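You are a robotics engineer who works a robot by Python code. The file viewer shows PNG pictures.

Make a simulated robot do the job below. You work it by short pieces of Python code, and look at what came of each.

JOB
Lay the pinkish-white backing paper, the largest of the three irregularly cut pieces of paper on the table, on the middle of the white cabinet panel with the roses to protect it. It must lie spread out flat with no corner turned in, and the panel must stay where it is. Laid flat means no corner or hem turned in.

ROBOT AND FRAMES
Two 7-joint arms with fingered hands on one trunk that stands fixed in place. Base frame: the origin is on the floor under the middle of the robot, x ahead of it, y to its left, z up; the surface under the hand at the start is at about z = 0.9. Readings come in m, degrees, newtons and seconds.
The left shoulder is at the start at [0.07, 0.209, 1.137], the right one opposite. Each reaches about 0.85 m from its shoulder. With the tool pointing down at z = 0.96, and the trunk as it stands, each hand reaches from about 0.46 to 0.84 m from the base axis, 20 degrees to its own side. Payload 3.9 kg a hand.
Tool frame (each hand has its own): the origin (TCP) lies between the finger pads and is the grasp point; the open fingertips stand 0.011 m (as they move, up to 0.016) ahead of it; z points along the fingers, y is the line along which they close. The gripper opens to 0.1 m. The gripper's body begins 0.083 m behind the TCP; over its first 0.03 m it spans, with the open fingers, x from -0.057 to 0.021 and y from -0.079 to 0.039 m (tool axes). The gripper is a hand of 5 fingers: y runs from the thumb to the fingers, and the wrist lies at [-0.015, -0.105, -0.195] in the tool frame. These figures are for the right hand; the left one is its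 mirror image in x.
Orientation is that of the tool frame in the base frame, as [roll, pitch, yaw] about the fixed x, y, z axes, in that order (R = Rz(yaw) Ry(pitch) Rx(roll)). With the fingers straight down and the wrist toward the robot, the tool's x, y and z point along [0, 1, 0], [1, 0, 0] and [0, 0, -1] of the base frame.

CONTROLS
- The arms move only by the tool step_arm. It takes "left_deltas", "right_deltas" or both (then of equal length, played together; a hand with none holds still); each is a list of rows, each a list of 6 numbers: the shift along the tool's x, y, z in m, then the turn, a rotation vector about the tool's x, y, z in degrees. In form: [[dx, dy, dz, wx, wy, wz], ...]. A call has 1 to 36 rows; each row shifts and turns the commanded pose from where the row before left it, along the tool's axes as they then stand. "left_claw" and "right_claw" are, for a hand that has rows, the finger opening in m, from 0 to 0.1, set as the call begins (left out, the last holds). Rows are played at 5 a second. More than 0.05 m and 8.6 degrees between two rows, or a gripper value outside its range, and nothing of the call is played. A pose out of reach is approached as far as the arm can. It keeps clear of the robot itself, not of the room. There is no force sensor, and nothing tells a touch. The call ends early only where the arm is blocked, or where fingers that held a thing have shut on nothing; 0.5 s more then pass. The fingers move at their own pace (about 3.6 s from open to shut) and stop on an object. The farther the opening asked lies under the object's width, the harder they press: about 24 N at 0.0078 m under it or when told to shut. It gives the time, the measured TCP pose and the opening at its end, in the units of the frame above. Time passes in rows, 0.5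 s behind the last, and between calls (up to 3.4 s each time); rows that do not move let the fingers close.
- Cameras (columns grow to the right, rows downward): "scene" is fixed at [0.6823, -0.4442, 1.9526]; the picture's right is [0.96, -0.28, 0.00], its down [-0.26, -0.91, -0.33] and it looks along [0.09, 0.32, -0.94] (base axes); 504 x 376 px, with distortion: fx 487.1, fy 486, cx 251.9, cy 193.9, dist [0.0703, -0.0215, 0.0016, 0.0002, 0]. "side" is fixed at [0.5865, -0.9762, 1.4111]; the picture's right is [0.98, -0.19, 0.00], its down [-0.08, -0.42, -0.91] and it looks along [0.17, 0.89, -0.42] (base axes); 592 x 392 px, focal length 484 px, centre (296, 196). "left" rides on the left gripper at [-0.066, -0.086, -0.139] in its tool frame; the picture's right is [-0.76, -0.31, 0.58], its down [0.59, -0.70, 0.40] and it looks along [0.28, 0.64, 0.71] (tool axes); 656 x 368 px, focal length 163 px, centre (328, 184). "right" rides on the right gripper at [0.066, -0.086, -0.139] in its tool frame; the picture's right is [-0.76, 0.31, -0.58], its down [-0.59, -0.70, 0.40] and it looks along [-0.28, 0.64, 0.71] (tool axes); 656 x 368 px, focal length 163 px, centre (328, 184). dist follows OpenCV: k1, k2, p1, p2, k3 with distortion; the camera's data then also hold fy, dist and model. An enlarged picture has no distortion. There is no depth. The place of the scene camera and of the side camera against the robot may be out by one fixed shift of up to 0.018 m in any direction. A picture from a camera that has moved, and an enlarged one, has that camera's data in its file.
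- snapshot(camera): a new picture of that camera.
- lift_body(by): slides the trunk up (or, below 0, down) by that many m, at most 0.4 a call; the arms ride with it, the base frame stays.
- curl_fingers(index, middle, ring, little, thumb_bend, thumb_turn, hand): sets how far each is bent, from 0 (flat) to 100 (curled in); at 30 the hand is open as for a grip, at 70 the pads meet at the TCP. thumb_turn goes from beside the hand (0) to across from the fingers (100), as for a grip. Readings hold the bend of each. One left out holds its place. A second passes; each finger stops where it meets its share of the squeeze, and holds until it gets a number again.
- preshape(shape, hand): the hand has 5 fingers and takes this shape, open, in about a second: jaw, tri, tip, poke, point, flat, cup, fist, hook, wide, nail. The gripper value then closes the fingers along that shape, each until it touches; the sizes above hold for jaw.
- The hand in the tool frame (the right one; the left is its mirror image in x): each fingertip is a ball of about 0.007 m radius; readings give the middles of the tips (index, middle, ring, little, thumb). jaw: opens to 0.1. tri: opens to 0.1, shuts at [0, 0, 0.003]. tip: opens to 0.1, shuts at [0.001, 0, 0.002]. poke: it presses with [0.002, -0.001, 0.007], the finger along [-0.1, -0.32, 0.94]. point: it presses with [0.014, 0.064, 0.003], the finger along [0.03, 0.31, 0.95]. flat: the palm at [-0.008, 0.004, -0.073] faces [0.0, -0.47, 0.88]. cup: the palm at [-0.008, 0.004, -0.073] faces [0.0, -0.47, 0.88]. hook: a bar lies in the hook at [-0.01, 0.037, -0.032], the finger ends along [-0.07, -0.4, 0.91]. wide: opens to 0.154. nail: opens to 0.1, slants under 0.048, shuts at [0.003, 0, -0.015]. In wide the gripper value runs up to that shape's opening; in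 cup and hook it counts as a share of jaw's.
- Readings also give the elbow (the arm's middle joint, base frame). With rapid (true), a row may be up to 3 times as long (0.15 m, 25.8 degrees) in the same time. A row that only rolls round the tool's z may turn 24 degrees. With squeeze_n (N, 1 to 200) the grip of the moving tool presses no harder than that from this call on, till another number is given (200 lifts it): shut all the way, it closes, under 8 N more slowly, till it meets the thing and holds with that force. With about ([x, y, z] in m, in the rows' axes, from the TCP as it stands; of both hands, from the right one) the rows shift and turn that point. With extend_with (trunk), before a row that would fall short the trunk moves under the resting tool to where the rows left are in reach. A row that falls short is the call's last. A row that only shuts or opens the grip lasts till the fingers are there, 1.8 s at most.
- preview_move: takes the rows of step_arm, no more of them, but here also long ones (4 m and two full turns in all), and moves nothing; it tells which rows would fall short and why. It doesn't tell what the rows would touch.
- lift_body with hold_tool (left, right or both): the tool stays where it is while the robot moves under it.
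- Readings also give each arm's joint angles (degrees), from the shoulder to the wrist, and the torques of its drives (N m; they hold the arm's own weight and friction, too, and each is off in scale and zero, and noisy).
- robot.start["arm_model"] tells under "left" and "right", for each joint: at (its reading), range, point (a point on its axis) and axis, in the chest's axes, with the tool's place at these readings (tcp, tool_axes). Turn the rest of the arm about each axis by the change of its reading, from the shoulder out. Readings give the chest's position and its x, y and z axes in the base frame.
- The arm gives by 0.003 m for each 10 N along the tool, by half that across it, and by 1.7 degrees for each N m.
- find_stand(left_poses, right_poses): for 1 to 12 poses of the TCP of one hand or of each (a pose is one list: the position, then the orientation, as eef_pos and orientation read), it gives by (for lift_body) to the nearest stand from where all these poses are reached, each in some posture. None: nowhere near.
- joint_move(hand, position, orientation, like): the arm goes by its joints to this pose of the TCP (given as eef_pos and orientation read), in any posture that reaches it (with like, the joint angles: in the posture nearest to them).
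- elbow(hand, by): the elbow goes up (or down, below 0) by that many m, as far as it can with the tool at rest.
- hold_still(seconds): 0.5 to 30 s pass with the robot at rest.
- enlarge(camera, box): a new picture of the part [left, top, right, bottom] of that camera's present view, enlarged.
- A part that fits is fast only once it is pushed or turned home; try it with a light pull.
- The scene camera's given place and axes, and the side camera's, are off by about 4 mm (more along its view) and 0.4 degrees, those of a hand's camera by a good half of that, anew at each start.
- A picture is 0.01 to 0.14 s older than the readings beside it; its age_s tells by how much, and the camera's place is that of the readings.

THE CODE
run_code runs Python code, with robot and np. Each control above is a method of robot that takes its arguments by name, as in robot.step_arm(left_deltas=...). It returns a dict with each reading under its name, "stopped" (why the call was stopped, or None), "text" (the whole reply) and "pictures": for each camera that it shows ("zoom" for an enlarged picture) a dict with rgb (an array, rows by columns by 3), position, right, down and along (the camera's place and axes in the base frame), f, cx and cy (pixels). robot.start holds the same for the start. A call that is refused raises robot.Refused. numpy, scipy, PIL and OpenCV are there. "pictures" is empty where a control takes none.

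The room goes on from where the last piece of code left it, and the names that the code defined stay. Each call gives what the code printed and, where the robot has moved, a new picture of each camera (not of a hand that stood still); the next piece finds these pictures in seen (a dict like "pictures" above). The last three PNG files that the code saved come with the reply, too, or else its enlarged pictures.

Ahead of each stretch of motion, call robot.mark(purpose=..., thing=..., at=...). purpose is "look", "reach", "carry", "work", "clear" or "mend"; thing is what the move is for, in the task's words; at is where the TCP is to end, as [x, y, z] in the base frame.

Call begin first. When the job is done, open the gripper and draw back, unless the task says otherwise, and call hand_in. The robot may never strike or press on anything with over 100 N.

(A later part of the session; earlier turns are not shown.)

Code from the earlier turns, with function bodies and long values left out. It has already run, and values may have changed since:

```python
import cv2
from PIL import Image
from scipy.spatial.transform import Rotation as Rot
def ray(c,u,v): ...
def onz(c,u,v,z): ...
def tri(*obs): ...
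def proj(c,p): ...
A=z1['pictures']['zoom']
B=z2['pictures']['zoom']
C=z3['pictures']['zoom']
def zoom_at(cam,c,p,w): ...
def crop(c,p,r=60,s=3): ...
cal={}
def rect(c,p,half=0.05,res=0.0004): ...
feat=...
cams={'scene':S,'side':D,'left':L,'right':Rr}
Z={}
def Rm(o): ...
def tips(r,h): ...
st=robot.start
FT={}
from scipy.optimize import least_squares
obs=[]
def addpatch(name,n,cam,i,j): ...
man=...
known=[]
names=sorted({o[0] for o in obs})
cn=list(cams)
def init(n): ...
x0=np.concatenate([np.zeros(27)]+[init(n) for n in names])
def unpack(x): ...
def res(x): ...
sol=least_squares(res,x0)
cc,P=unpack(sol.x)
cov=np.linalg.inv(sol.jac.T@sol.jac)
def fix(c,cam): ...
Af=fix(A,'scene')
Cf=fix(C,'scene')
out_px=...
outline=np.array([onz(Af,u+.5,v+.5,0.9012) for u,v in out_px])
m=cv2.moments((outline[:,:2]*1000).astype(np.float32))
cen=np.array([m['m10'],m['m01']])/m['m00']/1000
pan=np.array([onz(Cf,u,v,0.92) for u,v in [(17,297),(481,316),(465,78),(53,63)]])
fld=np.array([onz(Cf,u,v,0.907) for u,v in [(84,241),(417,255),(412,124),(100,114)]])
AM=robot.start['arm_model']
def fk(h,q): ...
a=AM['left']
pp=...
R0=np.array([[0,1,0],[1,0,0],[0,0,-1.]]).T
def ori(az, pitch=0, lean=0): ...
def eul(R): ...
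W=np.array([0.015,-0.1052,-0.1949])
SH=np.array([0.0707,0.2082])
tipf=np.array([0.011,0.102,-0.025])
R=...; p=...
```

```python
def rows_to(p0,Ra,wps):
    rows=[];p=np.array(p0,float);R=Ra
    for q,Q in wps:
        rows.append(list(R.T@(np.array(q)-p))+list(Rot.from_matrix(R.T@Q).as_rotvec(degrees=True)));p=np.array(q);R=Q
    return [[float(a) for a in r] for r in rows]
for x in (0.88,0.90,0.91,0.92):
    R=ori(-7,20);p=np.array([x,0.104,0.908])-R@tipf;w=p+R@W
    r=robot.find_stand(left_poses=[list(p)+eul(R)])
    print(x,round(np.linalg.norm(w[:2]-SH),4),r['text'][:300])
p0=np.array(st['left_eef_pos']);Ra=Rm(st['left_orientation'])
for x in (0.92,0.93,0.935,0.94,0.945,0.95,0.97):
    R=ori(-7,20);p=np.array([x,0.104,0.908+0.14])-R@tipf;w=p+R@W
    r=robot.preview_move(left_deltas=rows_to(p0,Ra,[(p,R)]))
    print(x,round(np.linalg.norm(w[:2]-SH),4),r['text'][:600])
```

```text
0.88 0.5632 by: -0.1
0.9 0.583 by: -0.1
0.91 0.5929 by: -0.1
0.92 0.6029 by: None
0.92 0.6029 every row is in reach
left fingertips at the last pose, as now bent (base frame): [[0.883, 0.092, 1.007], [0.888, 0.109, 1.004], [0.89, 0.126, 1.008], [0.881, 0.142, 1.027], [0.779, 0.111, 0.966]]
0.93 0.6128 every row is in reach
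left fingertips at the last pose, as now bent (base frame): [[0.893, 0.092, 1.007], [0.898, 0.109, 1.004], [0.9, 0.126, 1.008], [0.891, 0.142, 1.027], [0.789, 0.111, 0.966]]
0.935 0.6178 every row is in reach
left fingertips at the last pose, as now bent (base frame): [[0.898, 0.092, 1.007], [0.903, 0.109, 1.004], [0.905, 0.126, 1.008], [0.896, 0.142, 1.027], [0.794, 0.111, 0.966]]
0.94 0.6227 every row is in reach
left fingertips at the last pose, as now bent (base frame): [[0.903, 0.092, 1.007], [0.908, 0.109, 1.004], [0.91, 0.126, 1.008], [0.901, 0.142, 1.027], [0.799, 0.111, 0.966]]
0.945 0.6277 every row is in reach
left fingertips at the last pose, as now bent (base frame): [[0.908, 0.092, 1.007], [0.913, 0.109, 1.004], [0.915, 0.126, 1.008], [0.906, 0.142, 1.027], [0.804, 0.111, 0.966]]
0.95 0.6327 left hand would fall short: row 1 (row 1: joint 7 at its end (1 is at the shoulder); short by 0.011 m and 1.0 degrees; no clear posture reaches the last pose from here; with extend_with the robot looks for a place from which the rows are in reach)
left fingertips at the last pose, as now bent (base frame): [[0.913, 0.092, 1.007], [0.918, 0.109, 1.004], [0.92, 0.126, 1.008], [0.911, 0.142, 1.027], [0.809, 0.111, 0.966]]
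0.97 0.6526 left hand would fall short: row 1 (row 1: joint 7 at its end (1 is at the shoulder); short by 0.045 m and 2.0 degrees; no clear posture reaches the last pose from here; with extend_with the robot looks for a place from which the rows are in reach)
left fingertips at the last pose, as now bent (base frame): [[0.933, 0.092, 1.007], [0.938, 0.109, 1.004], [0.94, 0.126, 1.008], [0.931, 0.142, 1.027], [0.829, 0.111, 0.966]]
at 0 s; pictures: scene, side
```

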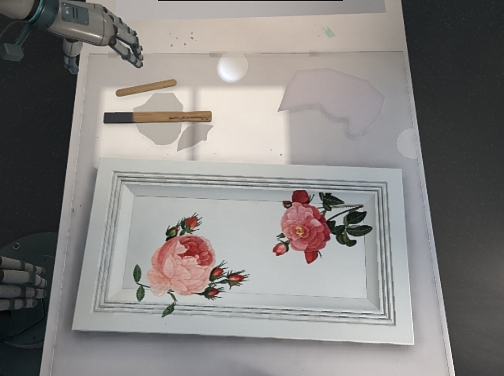

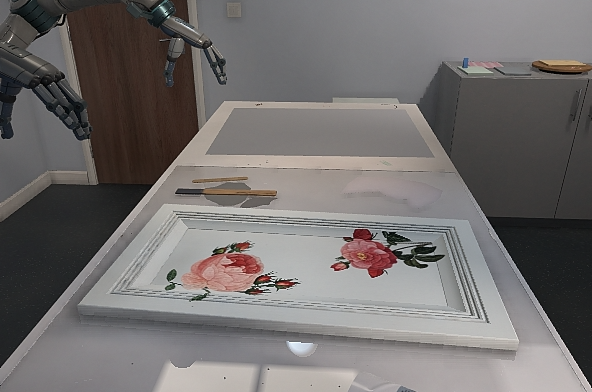

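```python
RNG=np.array(AM['left']['range'],float)
def ik(p,R,q0,cz,h='left',wreg=0.002):
    ch=np.array([0.0007,-0.0005,cz])
    def f(q):
        a,b,_=fk(h,q);return np.concatenate([(a+ch-p)*1000,Rot.from_matrix(b.T@R).as_rotvec(degrees=True)*3,(q-q0)*wreg])
    s=least_squares(f,np.clip(q0,RNG[:,0]+.1,RNG[:,1]-.1),bounds=(RNG[:,0],RNG[:,1]))
    return s.x,np.linalg.norm(s.fun[:6]),fk(h,s.x)[2]+ch
q0=np.array(st['left_joint angles'])
R=ori(-7,20);p=np.array([0.94,0.104,0.908])-R@tipf
q,e,pp=ik(p,R,q0,1.0);print(q.round(1),e);print(pp)
rs=np.random.RandomState(0)
for k in range(8):
    q_,e,pp=ik(p,R,rs.uniform(RNG[:,0],RNG[:,1]),1.0)
    if e<1:print(q_.round(0),round(e,2),pp[3])
print('pinch')
for lean in (-40,40):
    R=ori(-55,0,lean);print(lean,R@W,R[:,0])
```

```text
[  95.7    6.1   64.4   25.6   88.9   33.8 -167.7] 0.0006477462184823259
[[0.0707 0.139  1.    ]
 [0.0707 0.2082 1.    ]
 [0.1562 0.2174 1.0085]
 [0.3599 0.212  1.0158]
 [0.4715 0.2058 1.0182]
 [0.6895 0.1388 0.9968]
 [0.7354 0.1332 0.9669]]
[  89.    7.   92.   26.   61.   40. -170.] 0.0 [0.3602 0.2159 0.9971]
[  78.  -14. -147.   26.  -40.   50.  156.] 0.0 [0.3531 0.1535 0.9658]
[100.   2.  39.  25. -46. -28.  24.] 0.0 [0.3588 0.2008 1.0295]
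[  96.    6.   63.   26.   91.   33. -168.] 0.0 [0.3599 0.2115 1.0169]
pinch
-40 [0.0517 0.1646 0.1397] [ 0.6275  0.4394 -0.6428]
40 [-0.1536  0.0209  0.1589] [0.6275 0.4394 0.6428]
at 0 s; pictures: none, as the robot has not moved
```

```python
from scipy.spatial.transform import Slerp
def interp(pa,Ra,pb,Rb,n):
    s=Slerp([0,1],Rot.from_matrix([Ra,Rb]));return [(np.array(pa)+(np.array(pb)-pa)*t,s(t).as_matrix()) for t in np.arange(1,n+1)/n]
R1=ori(-7,20);p1=np.array([0.94,0.104,0.908])-R1@tipf
R2=ori(-7,20);p2=np.array([0.775,0.06,0.908])-R2@tipf
R3=ori(-55,0,40);p3=np.array([0.825,0.09,0.908])
R4=ori(-52,0,40);p4=np.array([0.69,-0.205,0.915])
q=q0.copy();prev=(p0,Ra,1.137)
for p,R,cz in [(p1,R1,1.02),(p2,R2,1.02),(p3,R3,1.02),(p3+[-.06,-.1,.1],R3,1.02),(p4,R4,1.02)]:
    for k,(a,b) in enumerate(interp(prev[0],prev[1],p,R,4)):
        q,e,pp=ik(a,b,q,prev[2]+(cz-prev[2])*(k+1)/4);print(q.round(0),round(e,2),pp[3])
    prev=(p,R,cz);print()
```

```text
[ 134.   33.   58.   84.   82.   66. -156.] 0.0 [0.2649 0.3433 1.2749]
[ 123.   28.   58.   75.   78.   53. -151.] 0.0 [0.3012 0.3226 1.2115]
[ 111.   21.   58.   60.   76.   42. -149.] 0.0 [0.3356 0.2883 1.1347]
[  93.    6.   67.   25.   85.   33. -167.] 0.0 [0.3603 0.2113 1.0239]

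[ 101.   18.   62.   54.   61.   34. -136.] 0.0 [0.3499 0.2735 1.061 ]
[ 105.   24.   61.   71.   47.   39. -122.] 0.0 [0.3376 0.3041 1.0788]
[ 109.   29.   60.   84.   38.   46. -114.] 0.0 [0.3261 0.3251 1.0908]
[ 112.   32.   59.   95.   32.   52. -109.] 0.0 [0.3158 0.34   1.1004]

[ 113.   28.   58.   85.   44.   43. -130.] 0.0 [0.3227 0.3203 1.1085]
[ 112.   23.   58.   73.   59.   38. -156.] 0.0 [0.332  0.2985 1.1065]
[ 120.   10.   35.   63.   90.   21. -172.] 9.72 [0.3314 0.2394 1.1424]
[ 120.    3.   25.   59.   90.   12. -172.] 32.76 [0.3329 0.2107 1.1431]

[ 124.    2.   27.   62.   90.   15. -172.] 32.09 [0.3235 0.2046 1.1614]
[ 128.    1.   29.   65.   90.   18. -172.] 32.32 [0.3137 0.1982 1.1774]
[ 131.   -0.   31.   67.   90.   22. -172.] 33.35 [0.3038 0.1914 1.1911]
[ 134.   -1.   34.   68.   90.   25. -172.] 35.11 [0.2941 0.1843 1.2029]

[ 132.   -6.   37.   65.   90.   30. -172.] 26.93 [0.2984 0.1584 1.192 ]
[ 129.  -12.   39.   61.   90.   35. -172.] 20.52 [0.3012 0.1287 1.1764]
[ 125.  -19.   40.   55.   90.   39. -172.] 16.36 [0.3008 0.0959 1.1554]
[ 118.  -23.   48.   48.   79.   47. -172.] 15.79 [0.3069 0.0753 1.1221]
at 0 s; pictures: none, as the robot has not moved
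```

```python
q=np.array([100,2,45,25,-50,-28,24.]);prev=(p1,R1,1.02)
for p,R,cz in [(p2,R2,1.02),(p3,R3,1.02),(p3+[-.06,-.1,.1],R3,1.02),(p4,R4,1.02)]:
    for k,(a,b) in enumerate(interp(prev[0],prev[1],p,R,6)):
        q,e,pp=ik(a,b,q,cz);print(q.round(0),round(e,2),pp[3])
    prev=(p,R,cz);print()
for nm,p,R in (('pinch',p3,R3),('lay',p4,R4)):
    print(nm)
    for k in range(16):
        q_,e,pp=ik(p,R,rs.uniform(RNG[:,0],RNG[:,1]),1.02)
        if e<1:print(q_.round(0),round(e,2),pp[3])
```

```text
[111.   3.  23.  47. -55. -16.  43.] 0.0 [0.3493 0.2095 1.0992]
[120.  -5.   9.  60. -53.  -5.  52.] 0.0 [0.3332 0.1808 1.1394]
[127. -13.  -1.  71. -48.   3.  55.] 0.0 [0.3141 0.1441 1.1635]
[131. -20.  -5.  80. -43.   9.  55.] 0.0 [0.2939 0.1125 1.1779]
[136. -23.  -4.  88. -32.  13.  45.] 0.0 [0.2759 0.0975 1.1919]
[141. -23.   0.  95. -18.  15.  30.] 0.0 [0.2603 0.0956 1.2079]

[138. -18.   1.  88. -26.  10.  25.] 0.0 [0.2742 0.1165 1.2046]
[135. -13.   4.  81. -33.   4.  19.] 0.0 [0.2894 0.143  1.1984]
[131.  -6.  11.  73. -39.  -4.  11.] 0.0 [0.3057 0.1743 1.1859]
[125.   1.  20.  64. -42. -13.  -2.] 0.0 [0.3218 0.2019 1.1642]
[119.   4.  29.  53. -42. -23. -18.] 0.0 [0.3365 0.215  1.1351]
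[111.   4.  39.  38. -38. -33. -35.] 0.0 [0.3492 0.2079 1.0997]

[114.   3.  37.  42. -39. -33. -31.] 0.0 [0.3433 0.2037 1.1177]
[118.   1.  36.  45. -39. -34. -27.] 0.0 [0.3371 0.1978 1.1332]
[121.  -0.  35.  47. -38. -35. -24.] 0.0 [0.3307 0.1909 1.1465]
[123.  -2.  35.  48. -38. -36. -21.] 0.0 [0.3242 0.1833 1.1579]
[126.  -3.  35.  49. -37. -38. -19.] 0.0 [0.3178 0.1754 1.1675]
[128.  -5.  36.  49. -36. -40. -17.] 0.0 [0.3117 0.167  1.1754]

[128.  -9.  33.  50. -37. -38. -11.] 0.0 [0.3067 0.1457 1.1759]
[129. -14.  31.  50. -37. -37.  -5.] 0.0 [0.3018 0.1227 1.1722]
[128. -19.  30.  49. -37. -38.  -0.] 0.0 [0.2972 0.0993 1.1641]
[126. -23.  31.  46. -42. -40.   6.] 0.0 [0.2964 0.0814 1.15  ]
[118. -23.  44.  41. -59. -49.  16.] 0.0 [0.3073 0.0766 1.1229]
[101. -23.  79.  33. -96. -65.  21.] 0.0 [0.3209 0.0689 1.0633]

pinch
[101.  10.  71.  38. -73. -44. -25.] 0.0 [0.3557 0.2319 1.0659]
[  79.  -23. -140.   38.  -47.   67.   87.] 0.0 [0.3425 0.1131 0.9885]
[115.  -8.   6.  38.  14. -29. -58.] 0.0 [0.3414 0.1669 1.1145]
[113.   1.  29.  38. 140.  31. 124.] 0.0 [0.3468 0.1969 1.1069]
[105.   9.  60.  38.  97.  40. 133.] 0.0 [0.3536 0.2259 1.0794]
[106.   8.  56.  38. 101.  38. 132.] 0.0 [0.353  0.2236 1.0831]
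[104.   9.  61.  38.  96.  40. 133.] 0.0 [0.3539 0.2267 1.0781]
[ 83.   8. 123.  38.  34.  61. 121.] 0.0 [0.3594 0.224  1.0022]
lay
[101. -23.  79.  33. -96. -65.  21.] 0.0 [0.3209 0.0689 1.0632]
[  92.  -23.  101.   33. -117.  -72.   18.] 0.01 [0.3242 0.0689 1.0353]
[ 92. -23. 102.  33.  22.  72. 158.] 0.0 [0.3243 0.0689 1.0343]
[101. -23.  79.  33. -96. -65.  21.] 0.0 [0.3209 0.0689 1.0632]
[101. -23.  78.  33.  50.  65. 166.] 0.0 [0.3208 0.0689 1.0642]
[ 92. -23. 102.  33.  23.  72. 158.] 0.0 [0.3243 0.0689 1.0343]
[ 93. -23.  99.  33.  25.  71. 159.] 0.0 [0.3244 0.0695 1.0375]
[101. -23.  78.  33.  50.  65. 166.] 0.01 [0.3208 0.0689 1.0643]
[101. -23.  78.  33.  50.  65. 166.] 0.0 [0.3208 0.0689 1.0642]
at 0 s; pictures: none, as the robot has not moved
```

```python
za=robot.enlarge(camera='scene',box=[270,60,354,123])['pictures']['zoom']
zb=robot.enlarge(camera='side',box=[338,160,446,231])['pictures']['zoom']
def stretch(im,s=2):
    a=im.astype(float);lo,hi=np.percentile(a,[2,99.5]);return cv2.resize(np.clip((a-lo)/(hi-lo)*255,0,255).astype(np.uint8),None,fx=s,fy=s,interpolation=cv2.INTER_CUBIC)
Image.fromarray(stretch(za['rgb'])).save('a.png');Image.fromarray(stretch(zb['rgb'])).save('b.png')
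zc=robot.enlarge(camera='side',box=[0,0,240,159])['pictures']['zoom'];Image.fromarray(stretch(zc['rgb'])).save('c.png')
def r2(a): a=np.radians(a);return np.array([[np.cos(a),-np.sin(a)],[np.sin(a),np.cos(a)]])
for a in range(-30,50,10):
    o=(outline[:,:2]-cen)@r2(a+18).T;print(a,o.min(0),o.max(0),np.ptp(o,axis=0))
```

```text
-30 [-0.1446 -0.1189] [0.1056 0.109 ] [0.2502 0.2278]
-20 [-0.1472 -0.1178] [0.1145 0.0991] [0.2618 0.2169]
-10 [-0.1454 -0.1144] [0.12   0.0862] [0.2654 0.2006]
0 [-0.1392 -0.1087] [0.1218 0.0797] [0.261  0.1883]
10 [-0.1287 -0.0996] [0.12  0.076] [0.2486 0.1756]
20 [-0.1204 -0.0928] [0.1167 0.0736] [0.2371 0.1664]
30 [-0.1181 -0.1113] [0.1153 0.082 ] [0.2334 0.1933]
40 [-0.1186 -0.1263] [0.1155 0.0879] [0.2341 0.2143]
at 0 s; pictures: a.png, b.png, c.png
```

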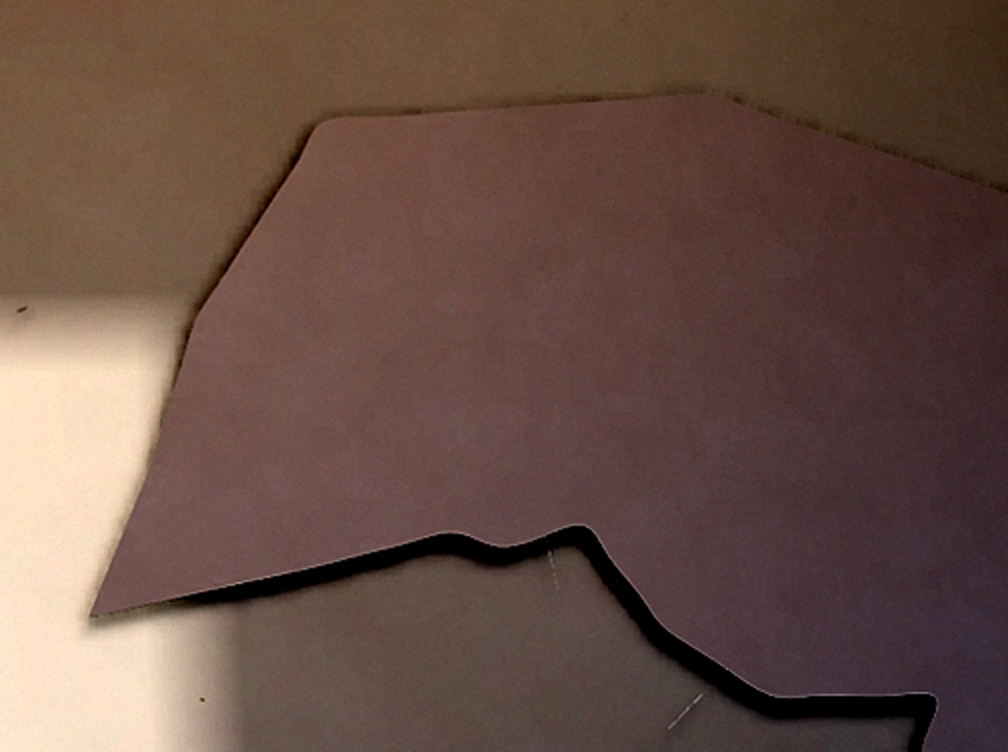

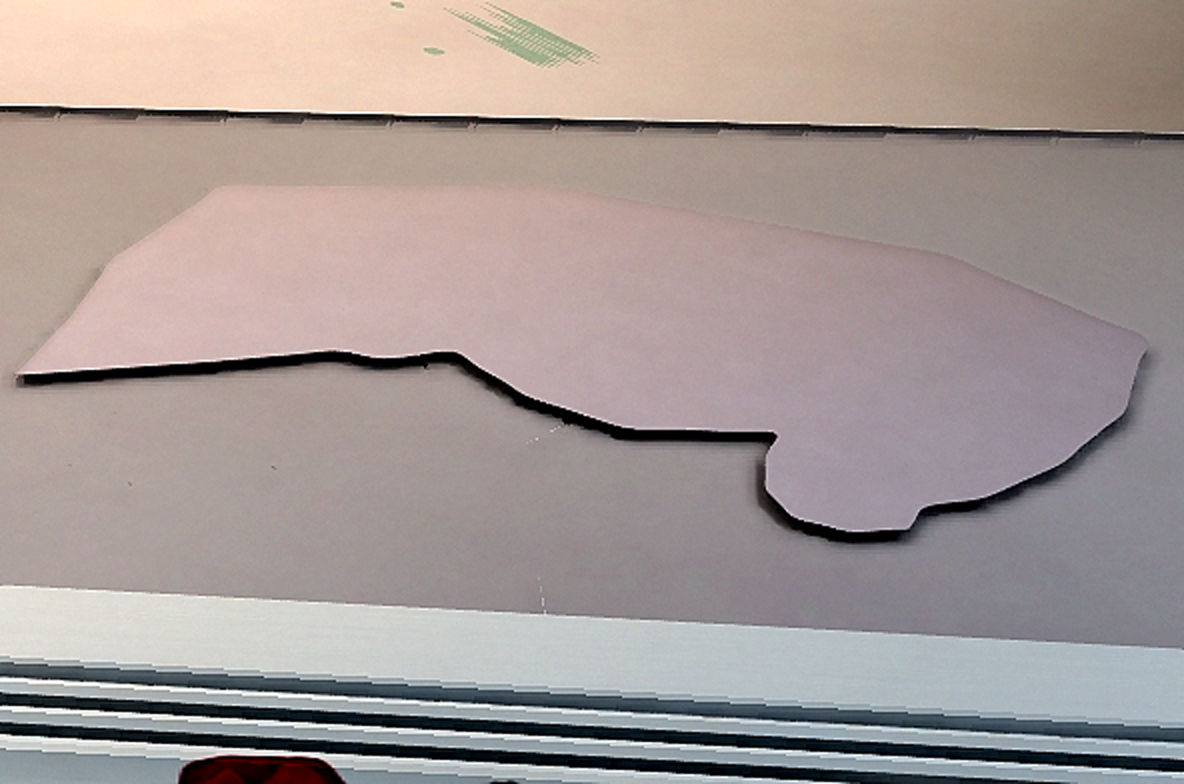

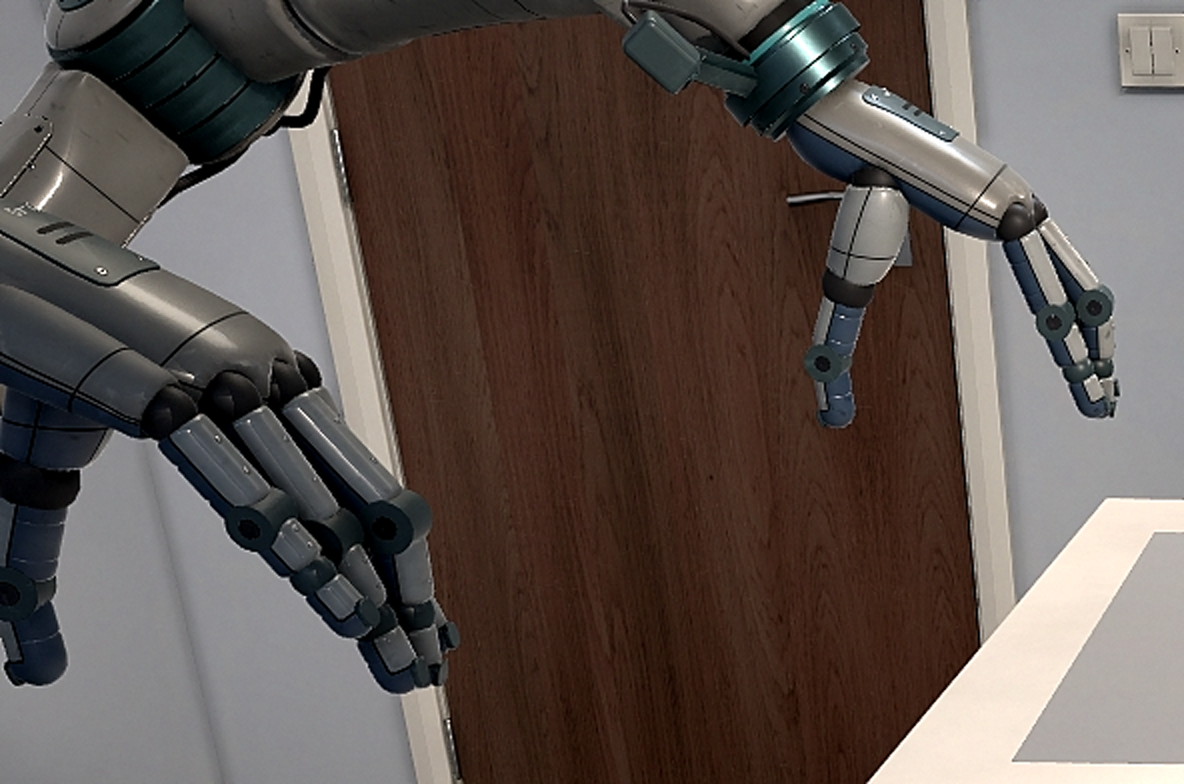

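```python
robot.mark(purpose='reach',thing='pinkish-white backing paper',at=[0.853,0.104,0.85])
r=robot.preshape(shape='flat',hand='left');print(r['text'])
zc=robot.enlarge(camera='side',box=[100,0,280,119])
```

```text
t: 0.9
left_eef_pos: [0.588, 0.1118, 1.1919]
left_orientation: [180.0, 0.0, 82.4]
left_opening: 0.093
left_shape: flat
left_bend: [1.0, 3.0, 1.0, 1.0, 70.0, 12.0]
left_fingertips: [[-0.012, 0.0901, -0.0265], [0.0112, 0.0982, -0.0163], [0.0324, 0.0921, -0.0247], [0.0534, 0.0709, -0.0368], [-0.0489, 0.0507, -0.0421]]
left_joint angles: [144.0, 35.3, 58.7, 88.7, 86.6, 78.6, -162.8]
left_joint torques: [12.36, -1.41, 6.96, -4.87, -0.48, -0.77, 0.09]
left_elbow: [0.2311, 0.3524, 1.3315]
right_eef_pos: [0.3677, -0.2261, 1.1954]
right_orientation: [-180.0, 0.0, 82.3]
right_opening: 0.0999
right_shape: jaw
right_bend: [30.0, 30.0, 30.0, 30.0, 30.0, 98.0]
right_fingertips: [[0.0066, 0.0547, -0.0006], [-0.0118, 0.0569, 0.0039], [-0.0282, 0.0563, -0.0012], [-0.0432, 0.0534, -0.021], [-0.0005, -0.0577, 0.0028]]
right_joint angles: [146.1, 76.6, 86.5, 130.5, -33.2, -128.4, 106.5]
right_joint torques: [5.82, -5.59, 5.73, -4.87, -0.56, -0.17, 0.08]
right_elbow: [0.1229, -0.4834, 1.2143]
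trunk travel left (down, up): [-0.779, 0.061]
chest position: [0.0007, -0.0005, 1.1369]
chest axes: [[1.0, 0.0, 0.0], [0.0, 1.0, 0.0], [0.0, 0.0, 1.0]]
at 1 s; pictures: scene, left, side, 101_zoom.png
```

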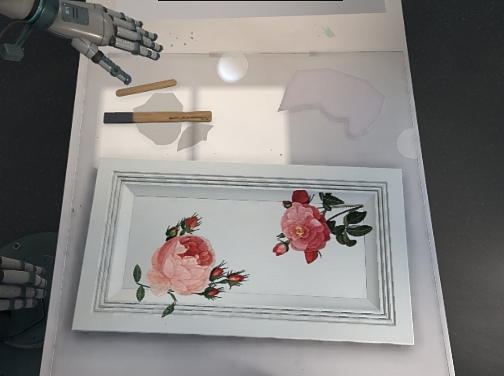

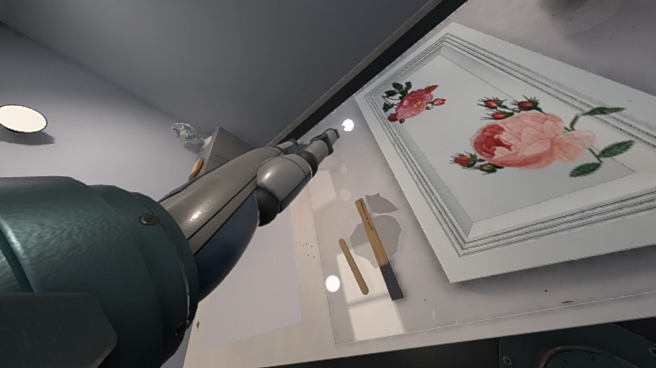

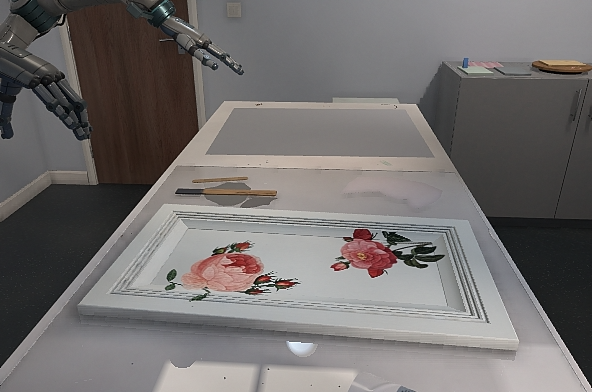

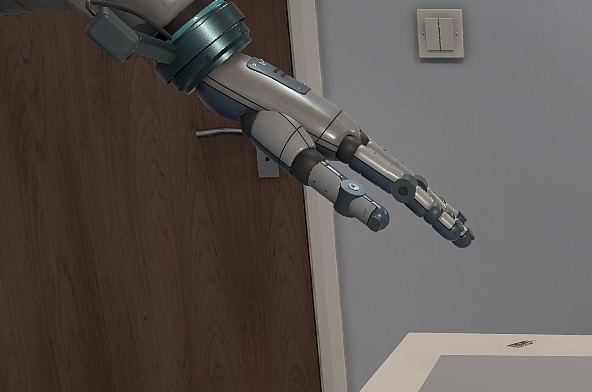

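```python
tipf=np.array([0.0112,0.0995,-0.018])
Rh=ori(-7,20,-3);print(Rh[:,0])
ph=np.array([0.935,0.103,0.908+0.03+0.105])-Rh@tipf
qh,e,pp=ik(ph,Rh,np.array([98,8,65,32,-70,-38,24.]),1.137);print(qh.round(1),e,pp[3],ph)
for t in np.linspace(0,1,11):
    q=q0+(qh-q0)*t;p,R,pp=fk('left',q);p=p+[0,0,1.137];print(round(t,1),p,p+R@tipf)
```

```text
[ 0.1395  0.989  -0.0492]
[ 97.6   9.3  63.5  31.1 -71.8 -32.5  30.4] 6.414299570507365e-05 [0.3585 0.2287 1.1622] [0.8466 0.1016 0.9926]
0.0 [0.5879 0.1123 1.1909] [0.688  0.1102 1.2088]
0.1 [0.6733 0.1296 1.2168] [0.7627 0.1467 1.2624]
0.2 [0.7393 0.1365 1.2512] [0.8108 0.1639 1.3182]
0.3 [0.7849 0.1287 1.2821] [0.8391 0.1591 1.3627]
0.4 [0.813  0.1071 1.2981] [0.8556 0.1354 1.386 ]
0.5 [0.8286 0.0775 1.2908] [0.8675 0.1001 1.3821]
0.6 [0.837  0.0494 1.2576] [0.88   0.063  1.3488]
0.7 [0.8419 0.0327 1.202 ] [0.8949 0.0359 1.2887]
0.8 [0.8451 0.0345 1.132 ] [0.9114 0.0296 1.2091]
0.9 [0.8468 0.0581 1.0586] [0.9261 0.0517 1.122 ]
1.0 [0.8459 0.1021 0.9926] [0.9343 0.1035 1.043 ]
at 1 s; pictures: none, as the robot has not moved
```

```python
def show(r,h='left'):
    print('t',r['t'],'stopped',r['stopped']);
    for k in('eef_pos','orientation','opening','bend','fingertips','joint angles','joint torques','elbow'):print(k,r[h+'_'+k])
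    print('chest',r['chest position']);print(tips(r,h))
robot.mark(purpose='reach',thing='pinkish-white backing paper',at=[float(a) for a in ph-[0,0,0.1]])
r=robot.joint_move(hand='left',position=[float(a) for a in ph],orientation=[float(a) for a in eul(Rh)],like=[float(a) for a in qh]);show(r)
if r['stopped'] is None and r['left_elbow'][2]>1.11 and tips(r,'left')[:,2].min()>1.03:
    r=robot.lift_body(by=-0.1);show(r)
```

```text
t 5.0 stopped None
eef_pos [0.8463, 0.1018, 0.9932]
orientation [159.9, 2.8, 81.9]
opening 0.0001
bend [0.0, 0.0, 0.0, 0.0, 70.0, 0.0]
fingertips [[-0.0123, 0.0918, -0.0269], [0.0089, 0.1026, -0.0228], [0.0318, 0.0929, -0.0259], [0.0551, 0.073, -0.038], [-0.0412, 0.0555, -0.0454]]
joint angles [97.3, 9.2, 64.0, 30.5, -71.5, -32.5, 29.5]
joint torques [19.18, 0.11, 4.16, -3.39, -0.05, 0.85, 0.09]
elbow [0.3583, 0.2293, 1.1601]
chest [0.0007, -0.0005, 1.137]
[[0.9212 0.0815 1.0505]
 [0.9356 0.1009 1.0494]
 [0.9287 0.1249 1.0478]
 [0.9094 0.1514 1.0512]
 [0.8771 0.0589 1.0568]]
t 6.8 stopped None
eef_pos [0.8471, 0.1024, 0.8932]
orientation [159.9, 2.9, 81.8]
opening 0.0001
bend [0.0, 0.0, 0.0, 0.0, 70.0, 0.0]
fingertips [[-0.0123, 0.0918, -0.0269], [0.0089, 0.1026, -0.0228], [0.0318, 0.0929, -0.0259], [0.0551, 0.073, -0.038], [-0.0412, 0.0555, -0.0454]]
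joint angles [96.7, 9.2, 66.2, 30.2, -73.5, -33.1, 29.6]
joint torques [19.22, 0.39, 3.91, -3.35, -0.19, 0.98, 0.09]
elbow [0.3586, 0.2277, 1.0601]
chest [0.0008, -0.0001, 1.0375]
[[0.9219 0.0821 0.9506]
 [0.9364 0.1014 0.9493]
 [0.9296 0.1255 0.9478]
 [0.9103 0.152  0.9511]
 [0.8778 0.0596 0.9569]]
at 7 s; pictures: scene, right, left, side
```

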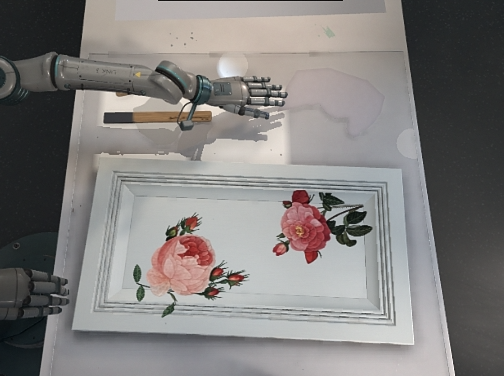

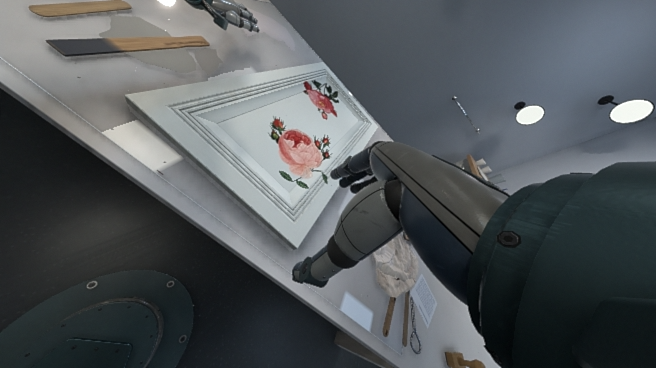

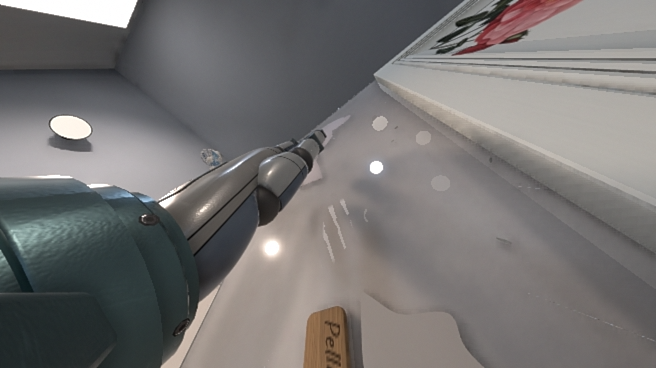

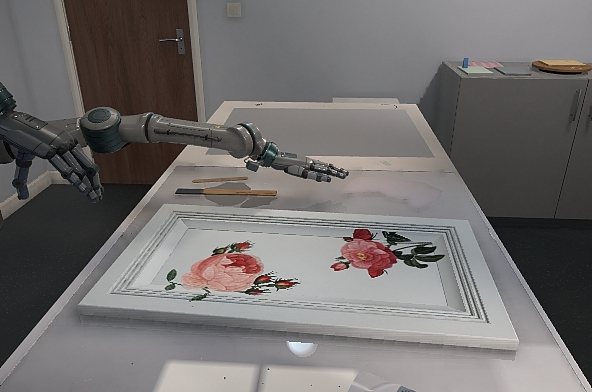

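```python
def zfix(cam,p,w):
    c=fix(cams[cam],cam) if cam in('scene','side') else seen[cam]
    return fix(zoom_at(cam,c,p,w),cam)
def overlay(z,ptsl,s=2,poly=None):
    im=cv2.resize(z['rgb'],None,fx=s,fy=s,interpolation=cv2.INTER_CUBIC)
    for t in ptsl: cv2.drawMarker(im,tuple(int(a) for a in proj(z,t)*s),(255,0,0),cv2.MARKER_CROSS,10,1)
    if poly is not None:
        for t in poly: cv2.circle(im,tuple(int(a) for a in proj(z,t)*s),2,(0,255,0),-1)
    return im
T=tips(r,'left');ZZ={}
for cam,w in(('scene',90),('side',120),('left',110)):
    z=zfix(cam,[0.93,0.1,0.915],w);ZZ[cam]=z;Image.fromarray(overlay(z,T,poly=outline)).save(cam+'_o.png')
```

```text
at 7 s; pictures: scene_o.png, side_o.png, left_o.png
```

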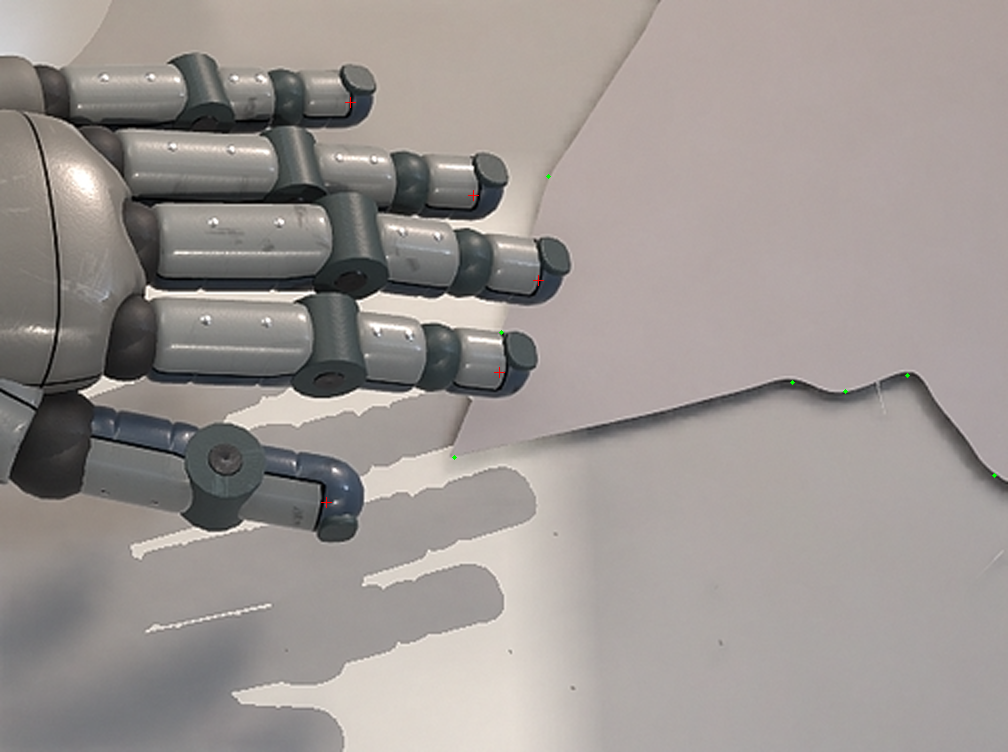

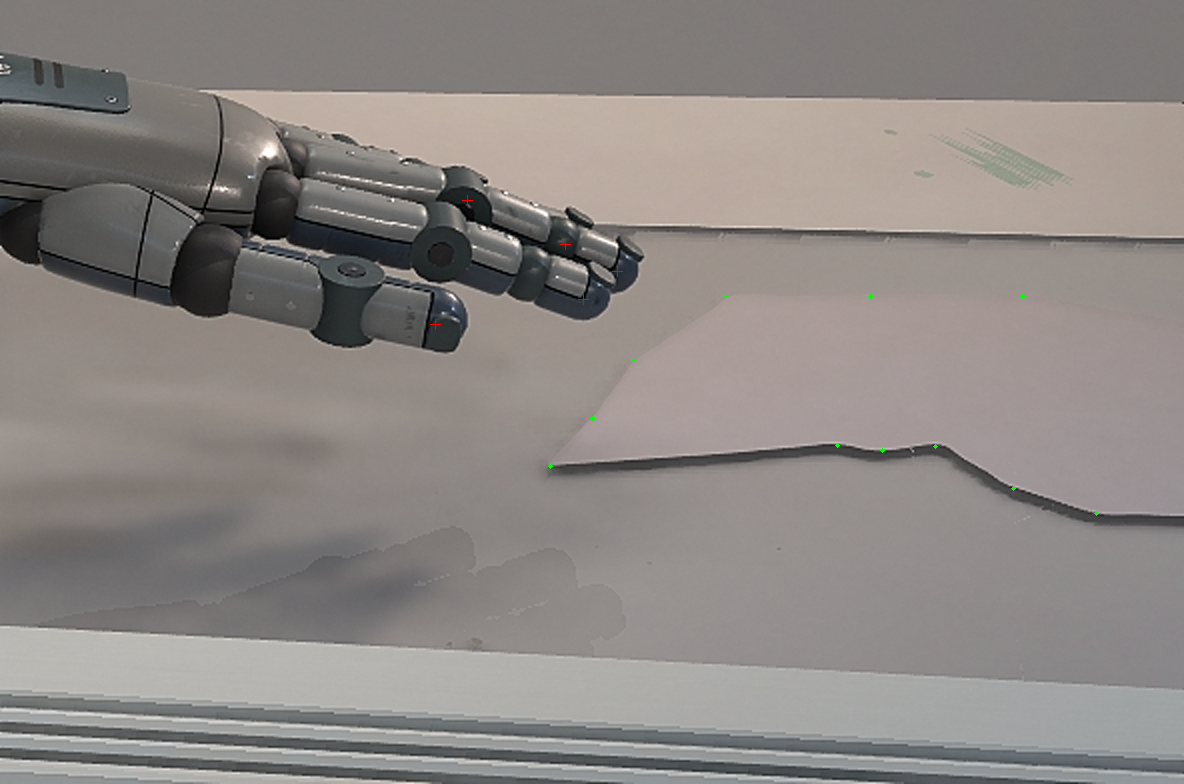

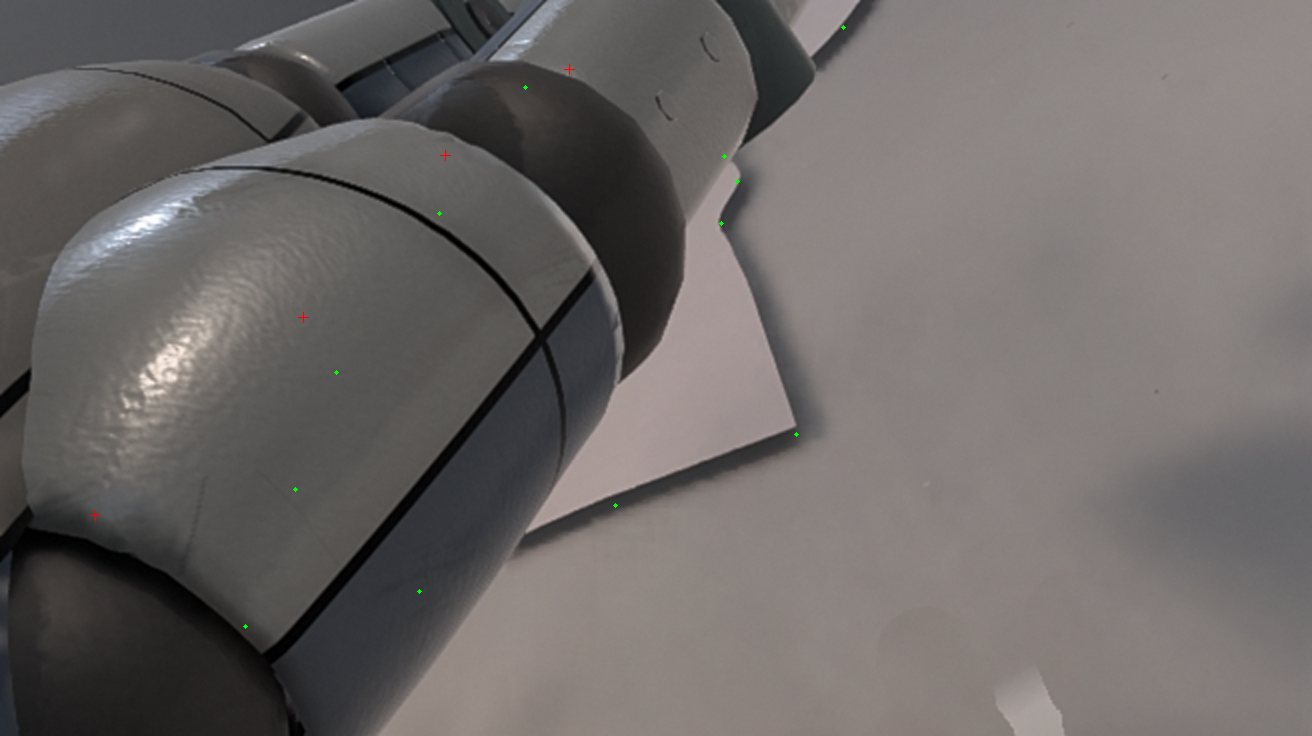

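```python
cur=[ph-[0,0,0.1],Rh]
def go(wps,claw=None,preview=False,**kw):
    global r
    rows=rows_to(cur[0],cur[1],wps)
    pv=robot.preview_move(left_deltas=rows)['text']
    if preview or 'every row is in reach' not in pv:
        print('PREVIEW',pv);return False
    if claw is not None: kw['left_claw']=claw
    r=robot.step_arm(left_deltas=rows,**kw);cur[0],cur[1]=np.array(wps[-1][0]),wps[-1][1]
    print('cmd',cur[0],np.round(eul(cur[1]),1));show(r);return r['stopped'] is None
def ease(n): t=np.arange(1,n+1)/n;return t*t*(3-2*t)
def seg(a,Ra,b,Rb,ts,off=np.zeros(3)):
    s=Slerp([0,1],Rot.from_matrix([Ra,Rb]));o=[]
    for t in ts:
        R=s(min(t,1)).as_matrix();o.append((np.array(a)+(np.array(b)-a)*t-R@off,R))
    return o
tip0=np.array([0.0089,0.1026,-0.0228])
Rd=ori(-7,20.5,-2)
if go(seg(cur[0]+cur[1]@tip0,cur[1],[0.9415,0.1025,0.9155],Rd,ease(6),tip0),squeeze_n=8):
    r=robot.curl_fingers(middle=10,hand='left');show(r)
    for cam,w in(('scene',90),('side',100)):
        z=zfix(cam,[0.93,0.1,0.905],w);Image.fromarray(overlay(z,tips(r,'left'),poly=outline)).save(cam+'_o.png')
```

```text
cmd [0.8527 0.1036 0.8585] [159.5   1.9  82.3]
t 8.3 stopped None
eef_pos [0.8512, 0.1044, 0.8583]
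orientation [159.3, 1.9, 82.3]
opening 0.0001
bend [0.0, 0.0, 0.0, 0.0, 70.0, 0.0]
fingertips [[-0.0123, 0.0918, -0.0269], [0.0089, 0.1026, -0.0228], [0.0318, 0.0929, -0.0259], [0.0551, 0.073, -0.038], [-0.0412, 0.0555, -0.0454]]
joint angles [92.7, 6.6, 64.7, 25.4, -73.8, -29.2, 27.5]
joint torques [19.79, 0.41, 3.28, -3.17, -0.1, 0.93, 0.13]
elbow [0.36, 0.2137, 1.0379]
chest [0.0011, -0.0002, 1.0374]
[[0.9255 0.0839 0.9163]
 [0.9398 0.1033 0.9156]
 [0.9328 0.1274 0.9143]
 [0.9132 0.1536 0.9178]
 [0.8815 0.0608 0.9217]]
t 9.4 stopped None
eef_pos [0.8522, 0.1038, 0.86]
orientation [159.1, 1.8, 82.4]
opening 0.0348
bend [0.0, 5.0, 0.0, 0.0, 70.0, 0.0]
fingertips [[-0.0123, 0.0918, -0.0269], [0.0101, 0.0948, -0.0146], [0.0318, 0.0929, -0.0259], [0.0551, 0.073, -0.038], [-0.0412, 0.0555, -0.0454]]
joint angles [92.7, 6.7, 64.6, 25.5, -74.0, -29.0, 27.6]
joint torques [18.42, 0.53, 2.89, -2.7, -0.1, 0.65, 0.12]
elbow [0.359, 0.2162, 1.0392]
chest [0.0009, -0.0002, 1.0374]
[[0.9263 0.0833 0.9182]
 [0.9364 0.1043 0.9071]
 [0.9335 0.1268 0.9163]
 [0.9139 0.1531 0.9198]
 [0.8824 0.0602 0.9235]]
at 9 s; pictures: scene, left, side, scene_o.png, side_o.png
```

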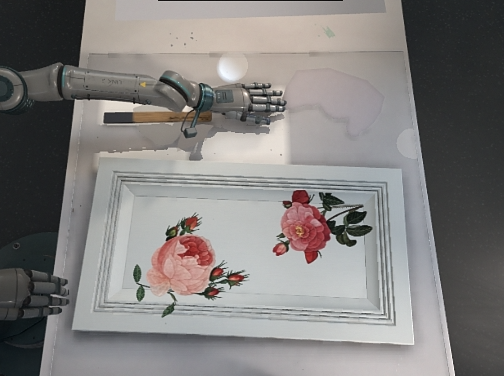

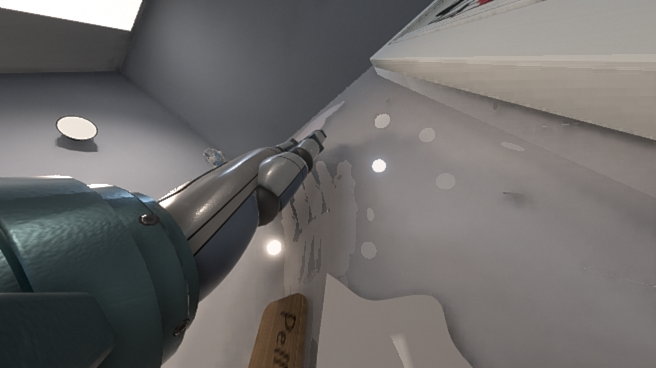

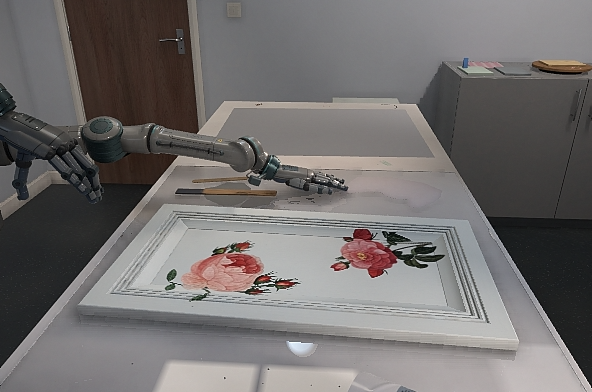

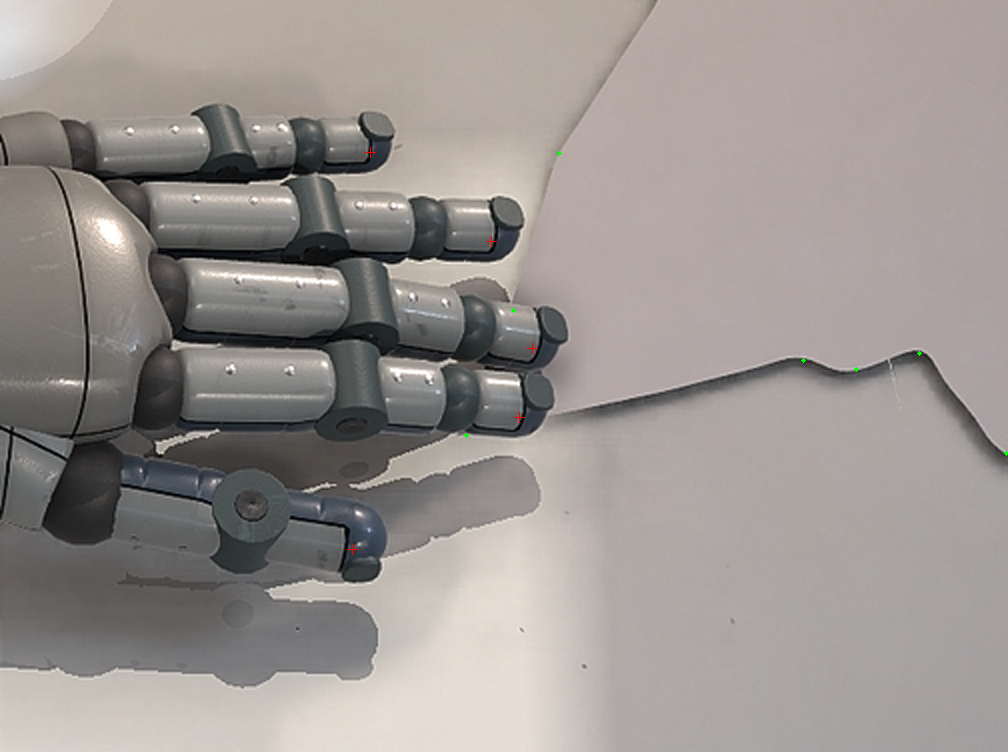

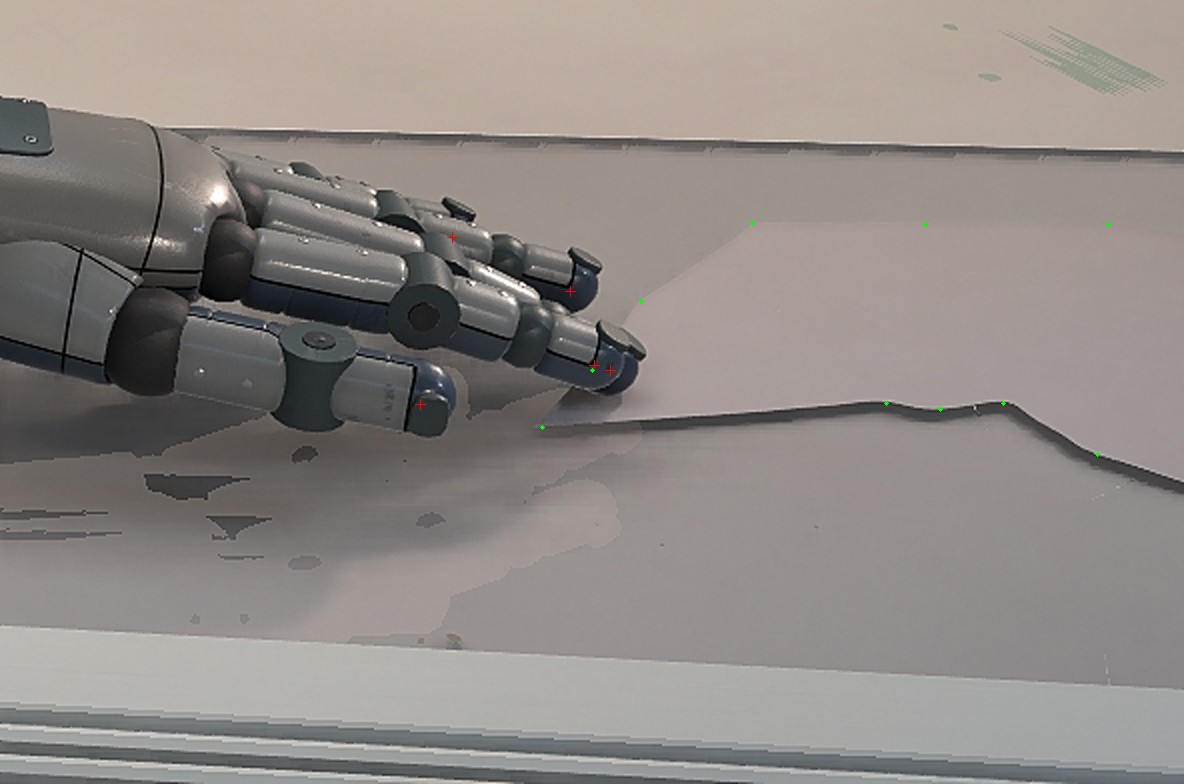

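```python
tipm=np.array([0.0101,0.0948,-0.0146])
a=cur[0]+cur[1]@tipm;print(a)
Re=ori(-12,4,-5);bend_=np.array([0.770,0.055,a[2]])
robot.mark(purpose='work',thing='pinkish-white backing paper (slide it within reach)',at=[float(v) for v in bend_-Re@tipm])
ts=[.02,.06,.12,.19,.26,.3]
go(seg(a,cur[1],bend_,Re,ts,tipm))
for cam,w in(('scene',170),('side',170)):
    z=zfix(cam,[0.95,0.08,0.905],w);Image.fromarray(overlay(z,tips(r,'left'),poly=outline)).save(cam+'_o.png')
```

```text
[0.9372 0.1039 0.9051]
cmd [0.7989 0.0914 0.8661] [164.5   2.7  80.8]
t 11.1 stopped None
eef_pos [0.7989, 0.0907, 0.867]
orientation [164.4, 2.5, 81.0]
opening 0.0348
bend [0.0, 4.0, 0.0, 0.0, 70.0, 0.0]
fingertips [[-0.0123, 0.0918, -0.0269], [0.0103, 0.0967, -0.0154], [0.0318, 0.0929, -0.0259], [0.0551, 0.073, -0.038], [-0.0412, 0.0555, -0.0454]]
joint angles [104.6, 17.3, 56.0, 53.5, -82.6, -32.4, 49.5]
joint torques [18.17, 0.43, 5.39, -3.45, -0.21, 0.56, 0.1]
elbow [0.3491, 0.2718, 1.0918]
chest [0.001, -0.0003, 1.0376]
[[0.8775 0.068  0.9181]
 [0.8887 0.0887 0.9073]
 [0.8857 0.1113 0.9155]
 [0.8672 0.1381 0.9208]
 [0.8336 0.0461 0.9274]]
at 11 s; pictures: scene, left, side, scene_o.png, side_o.png
```

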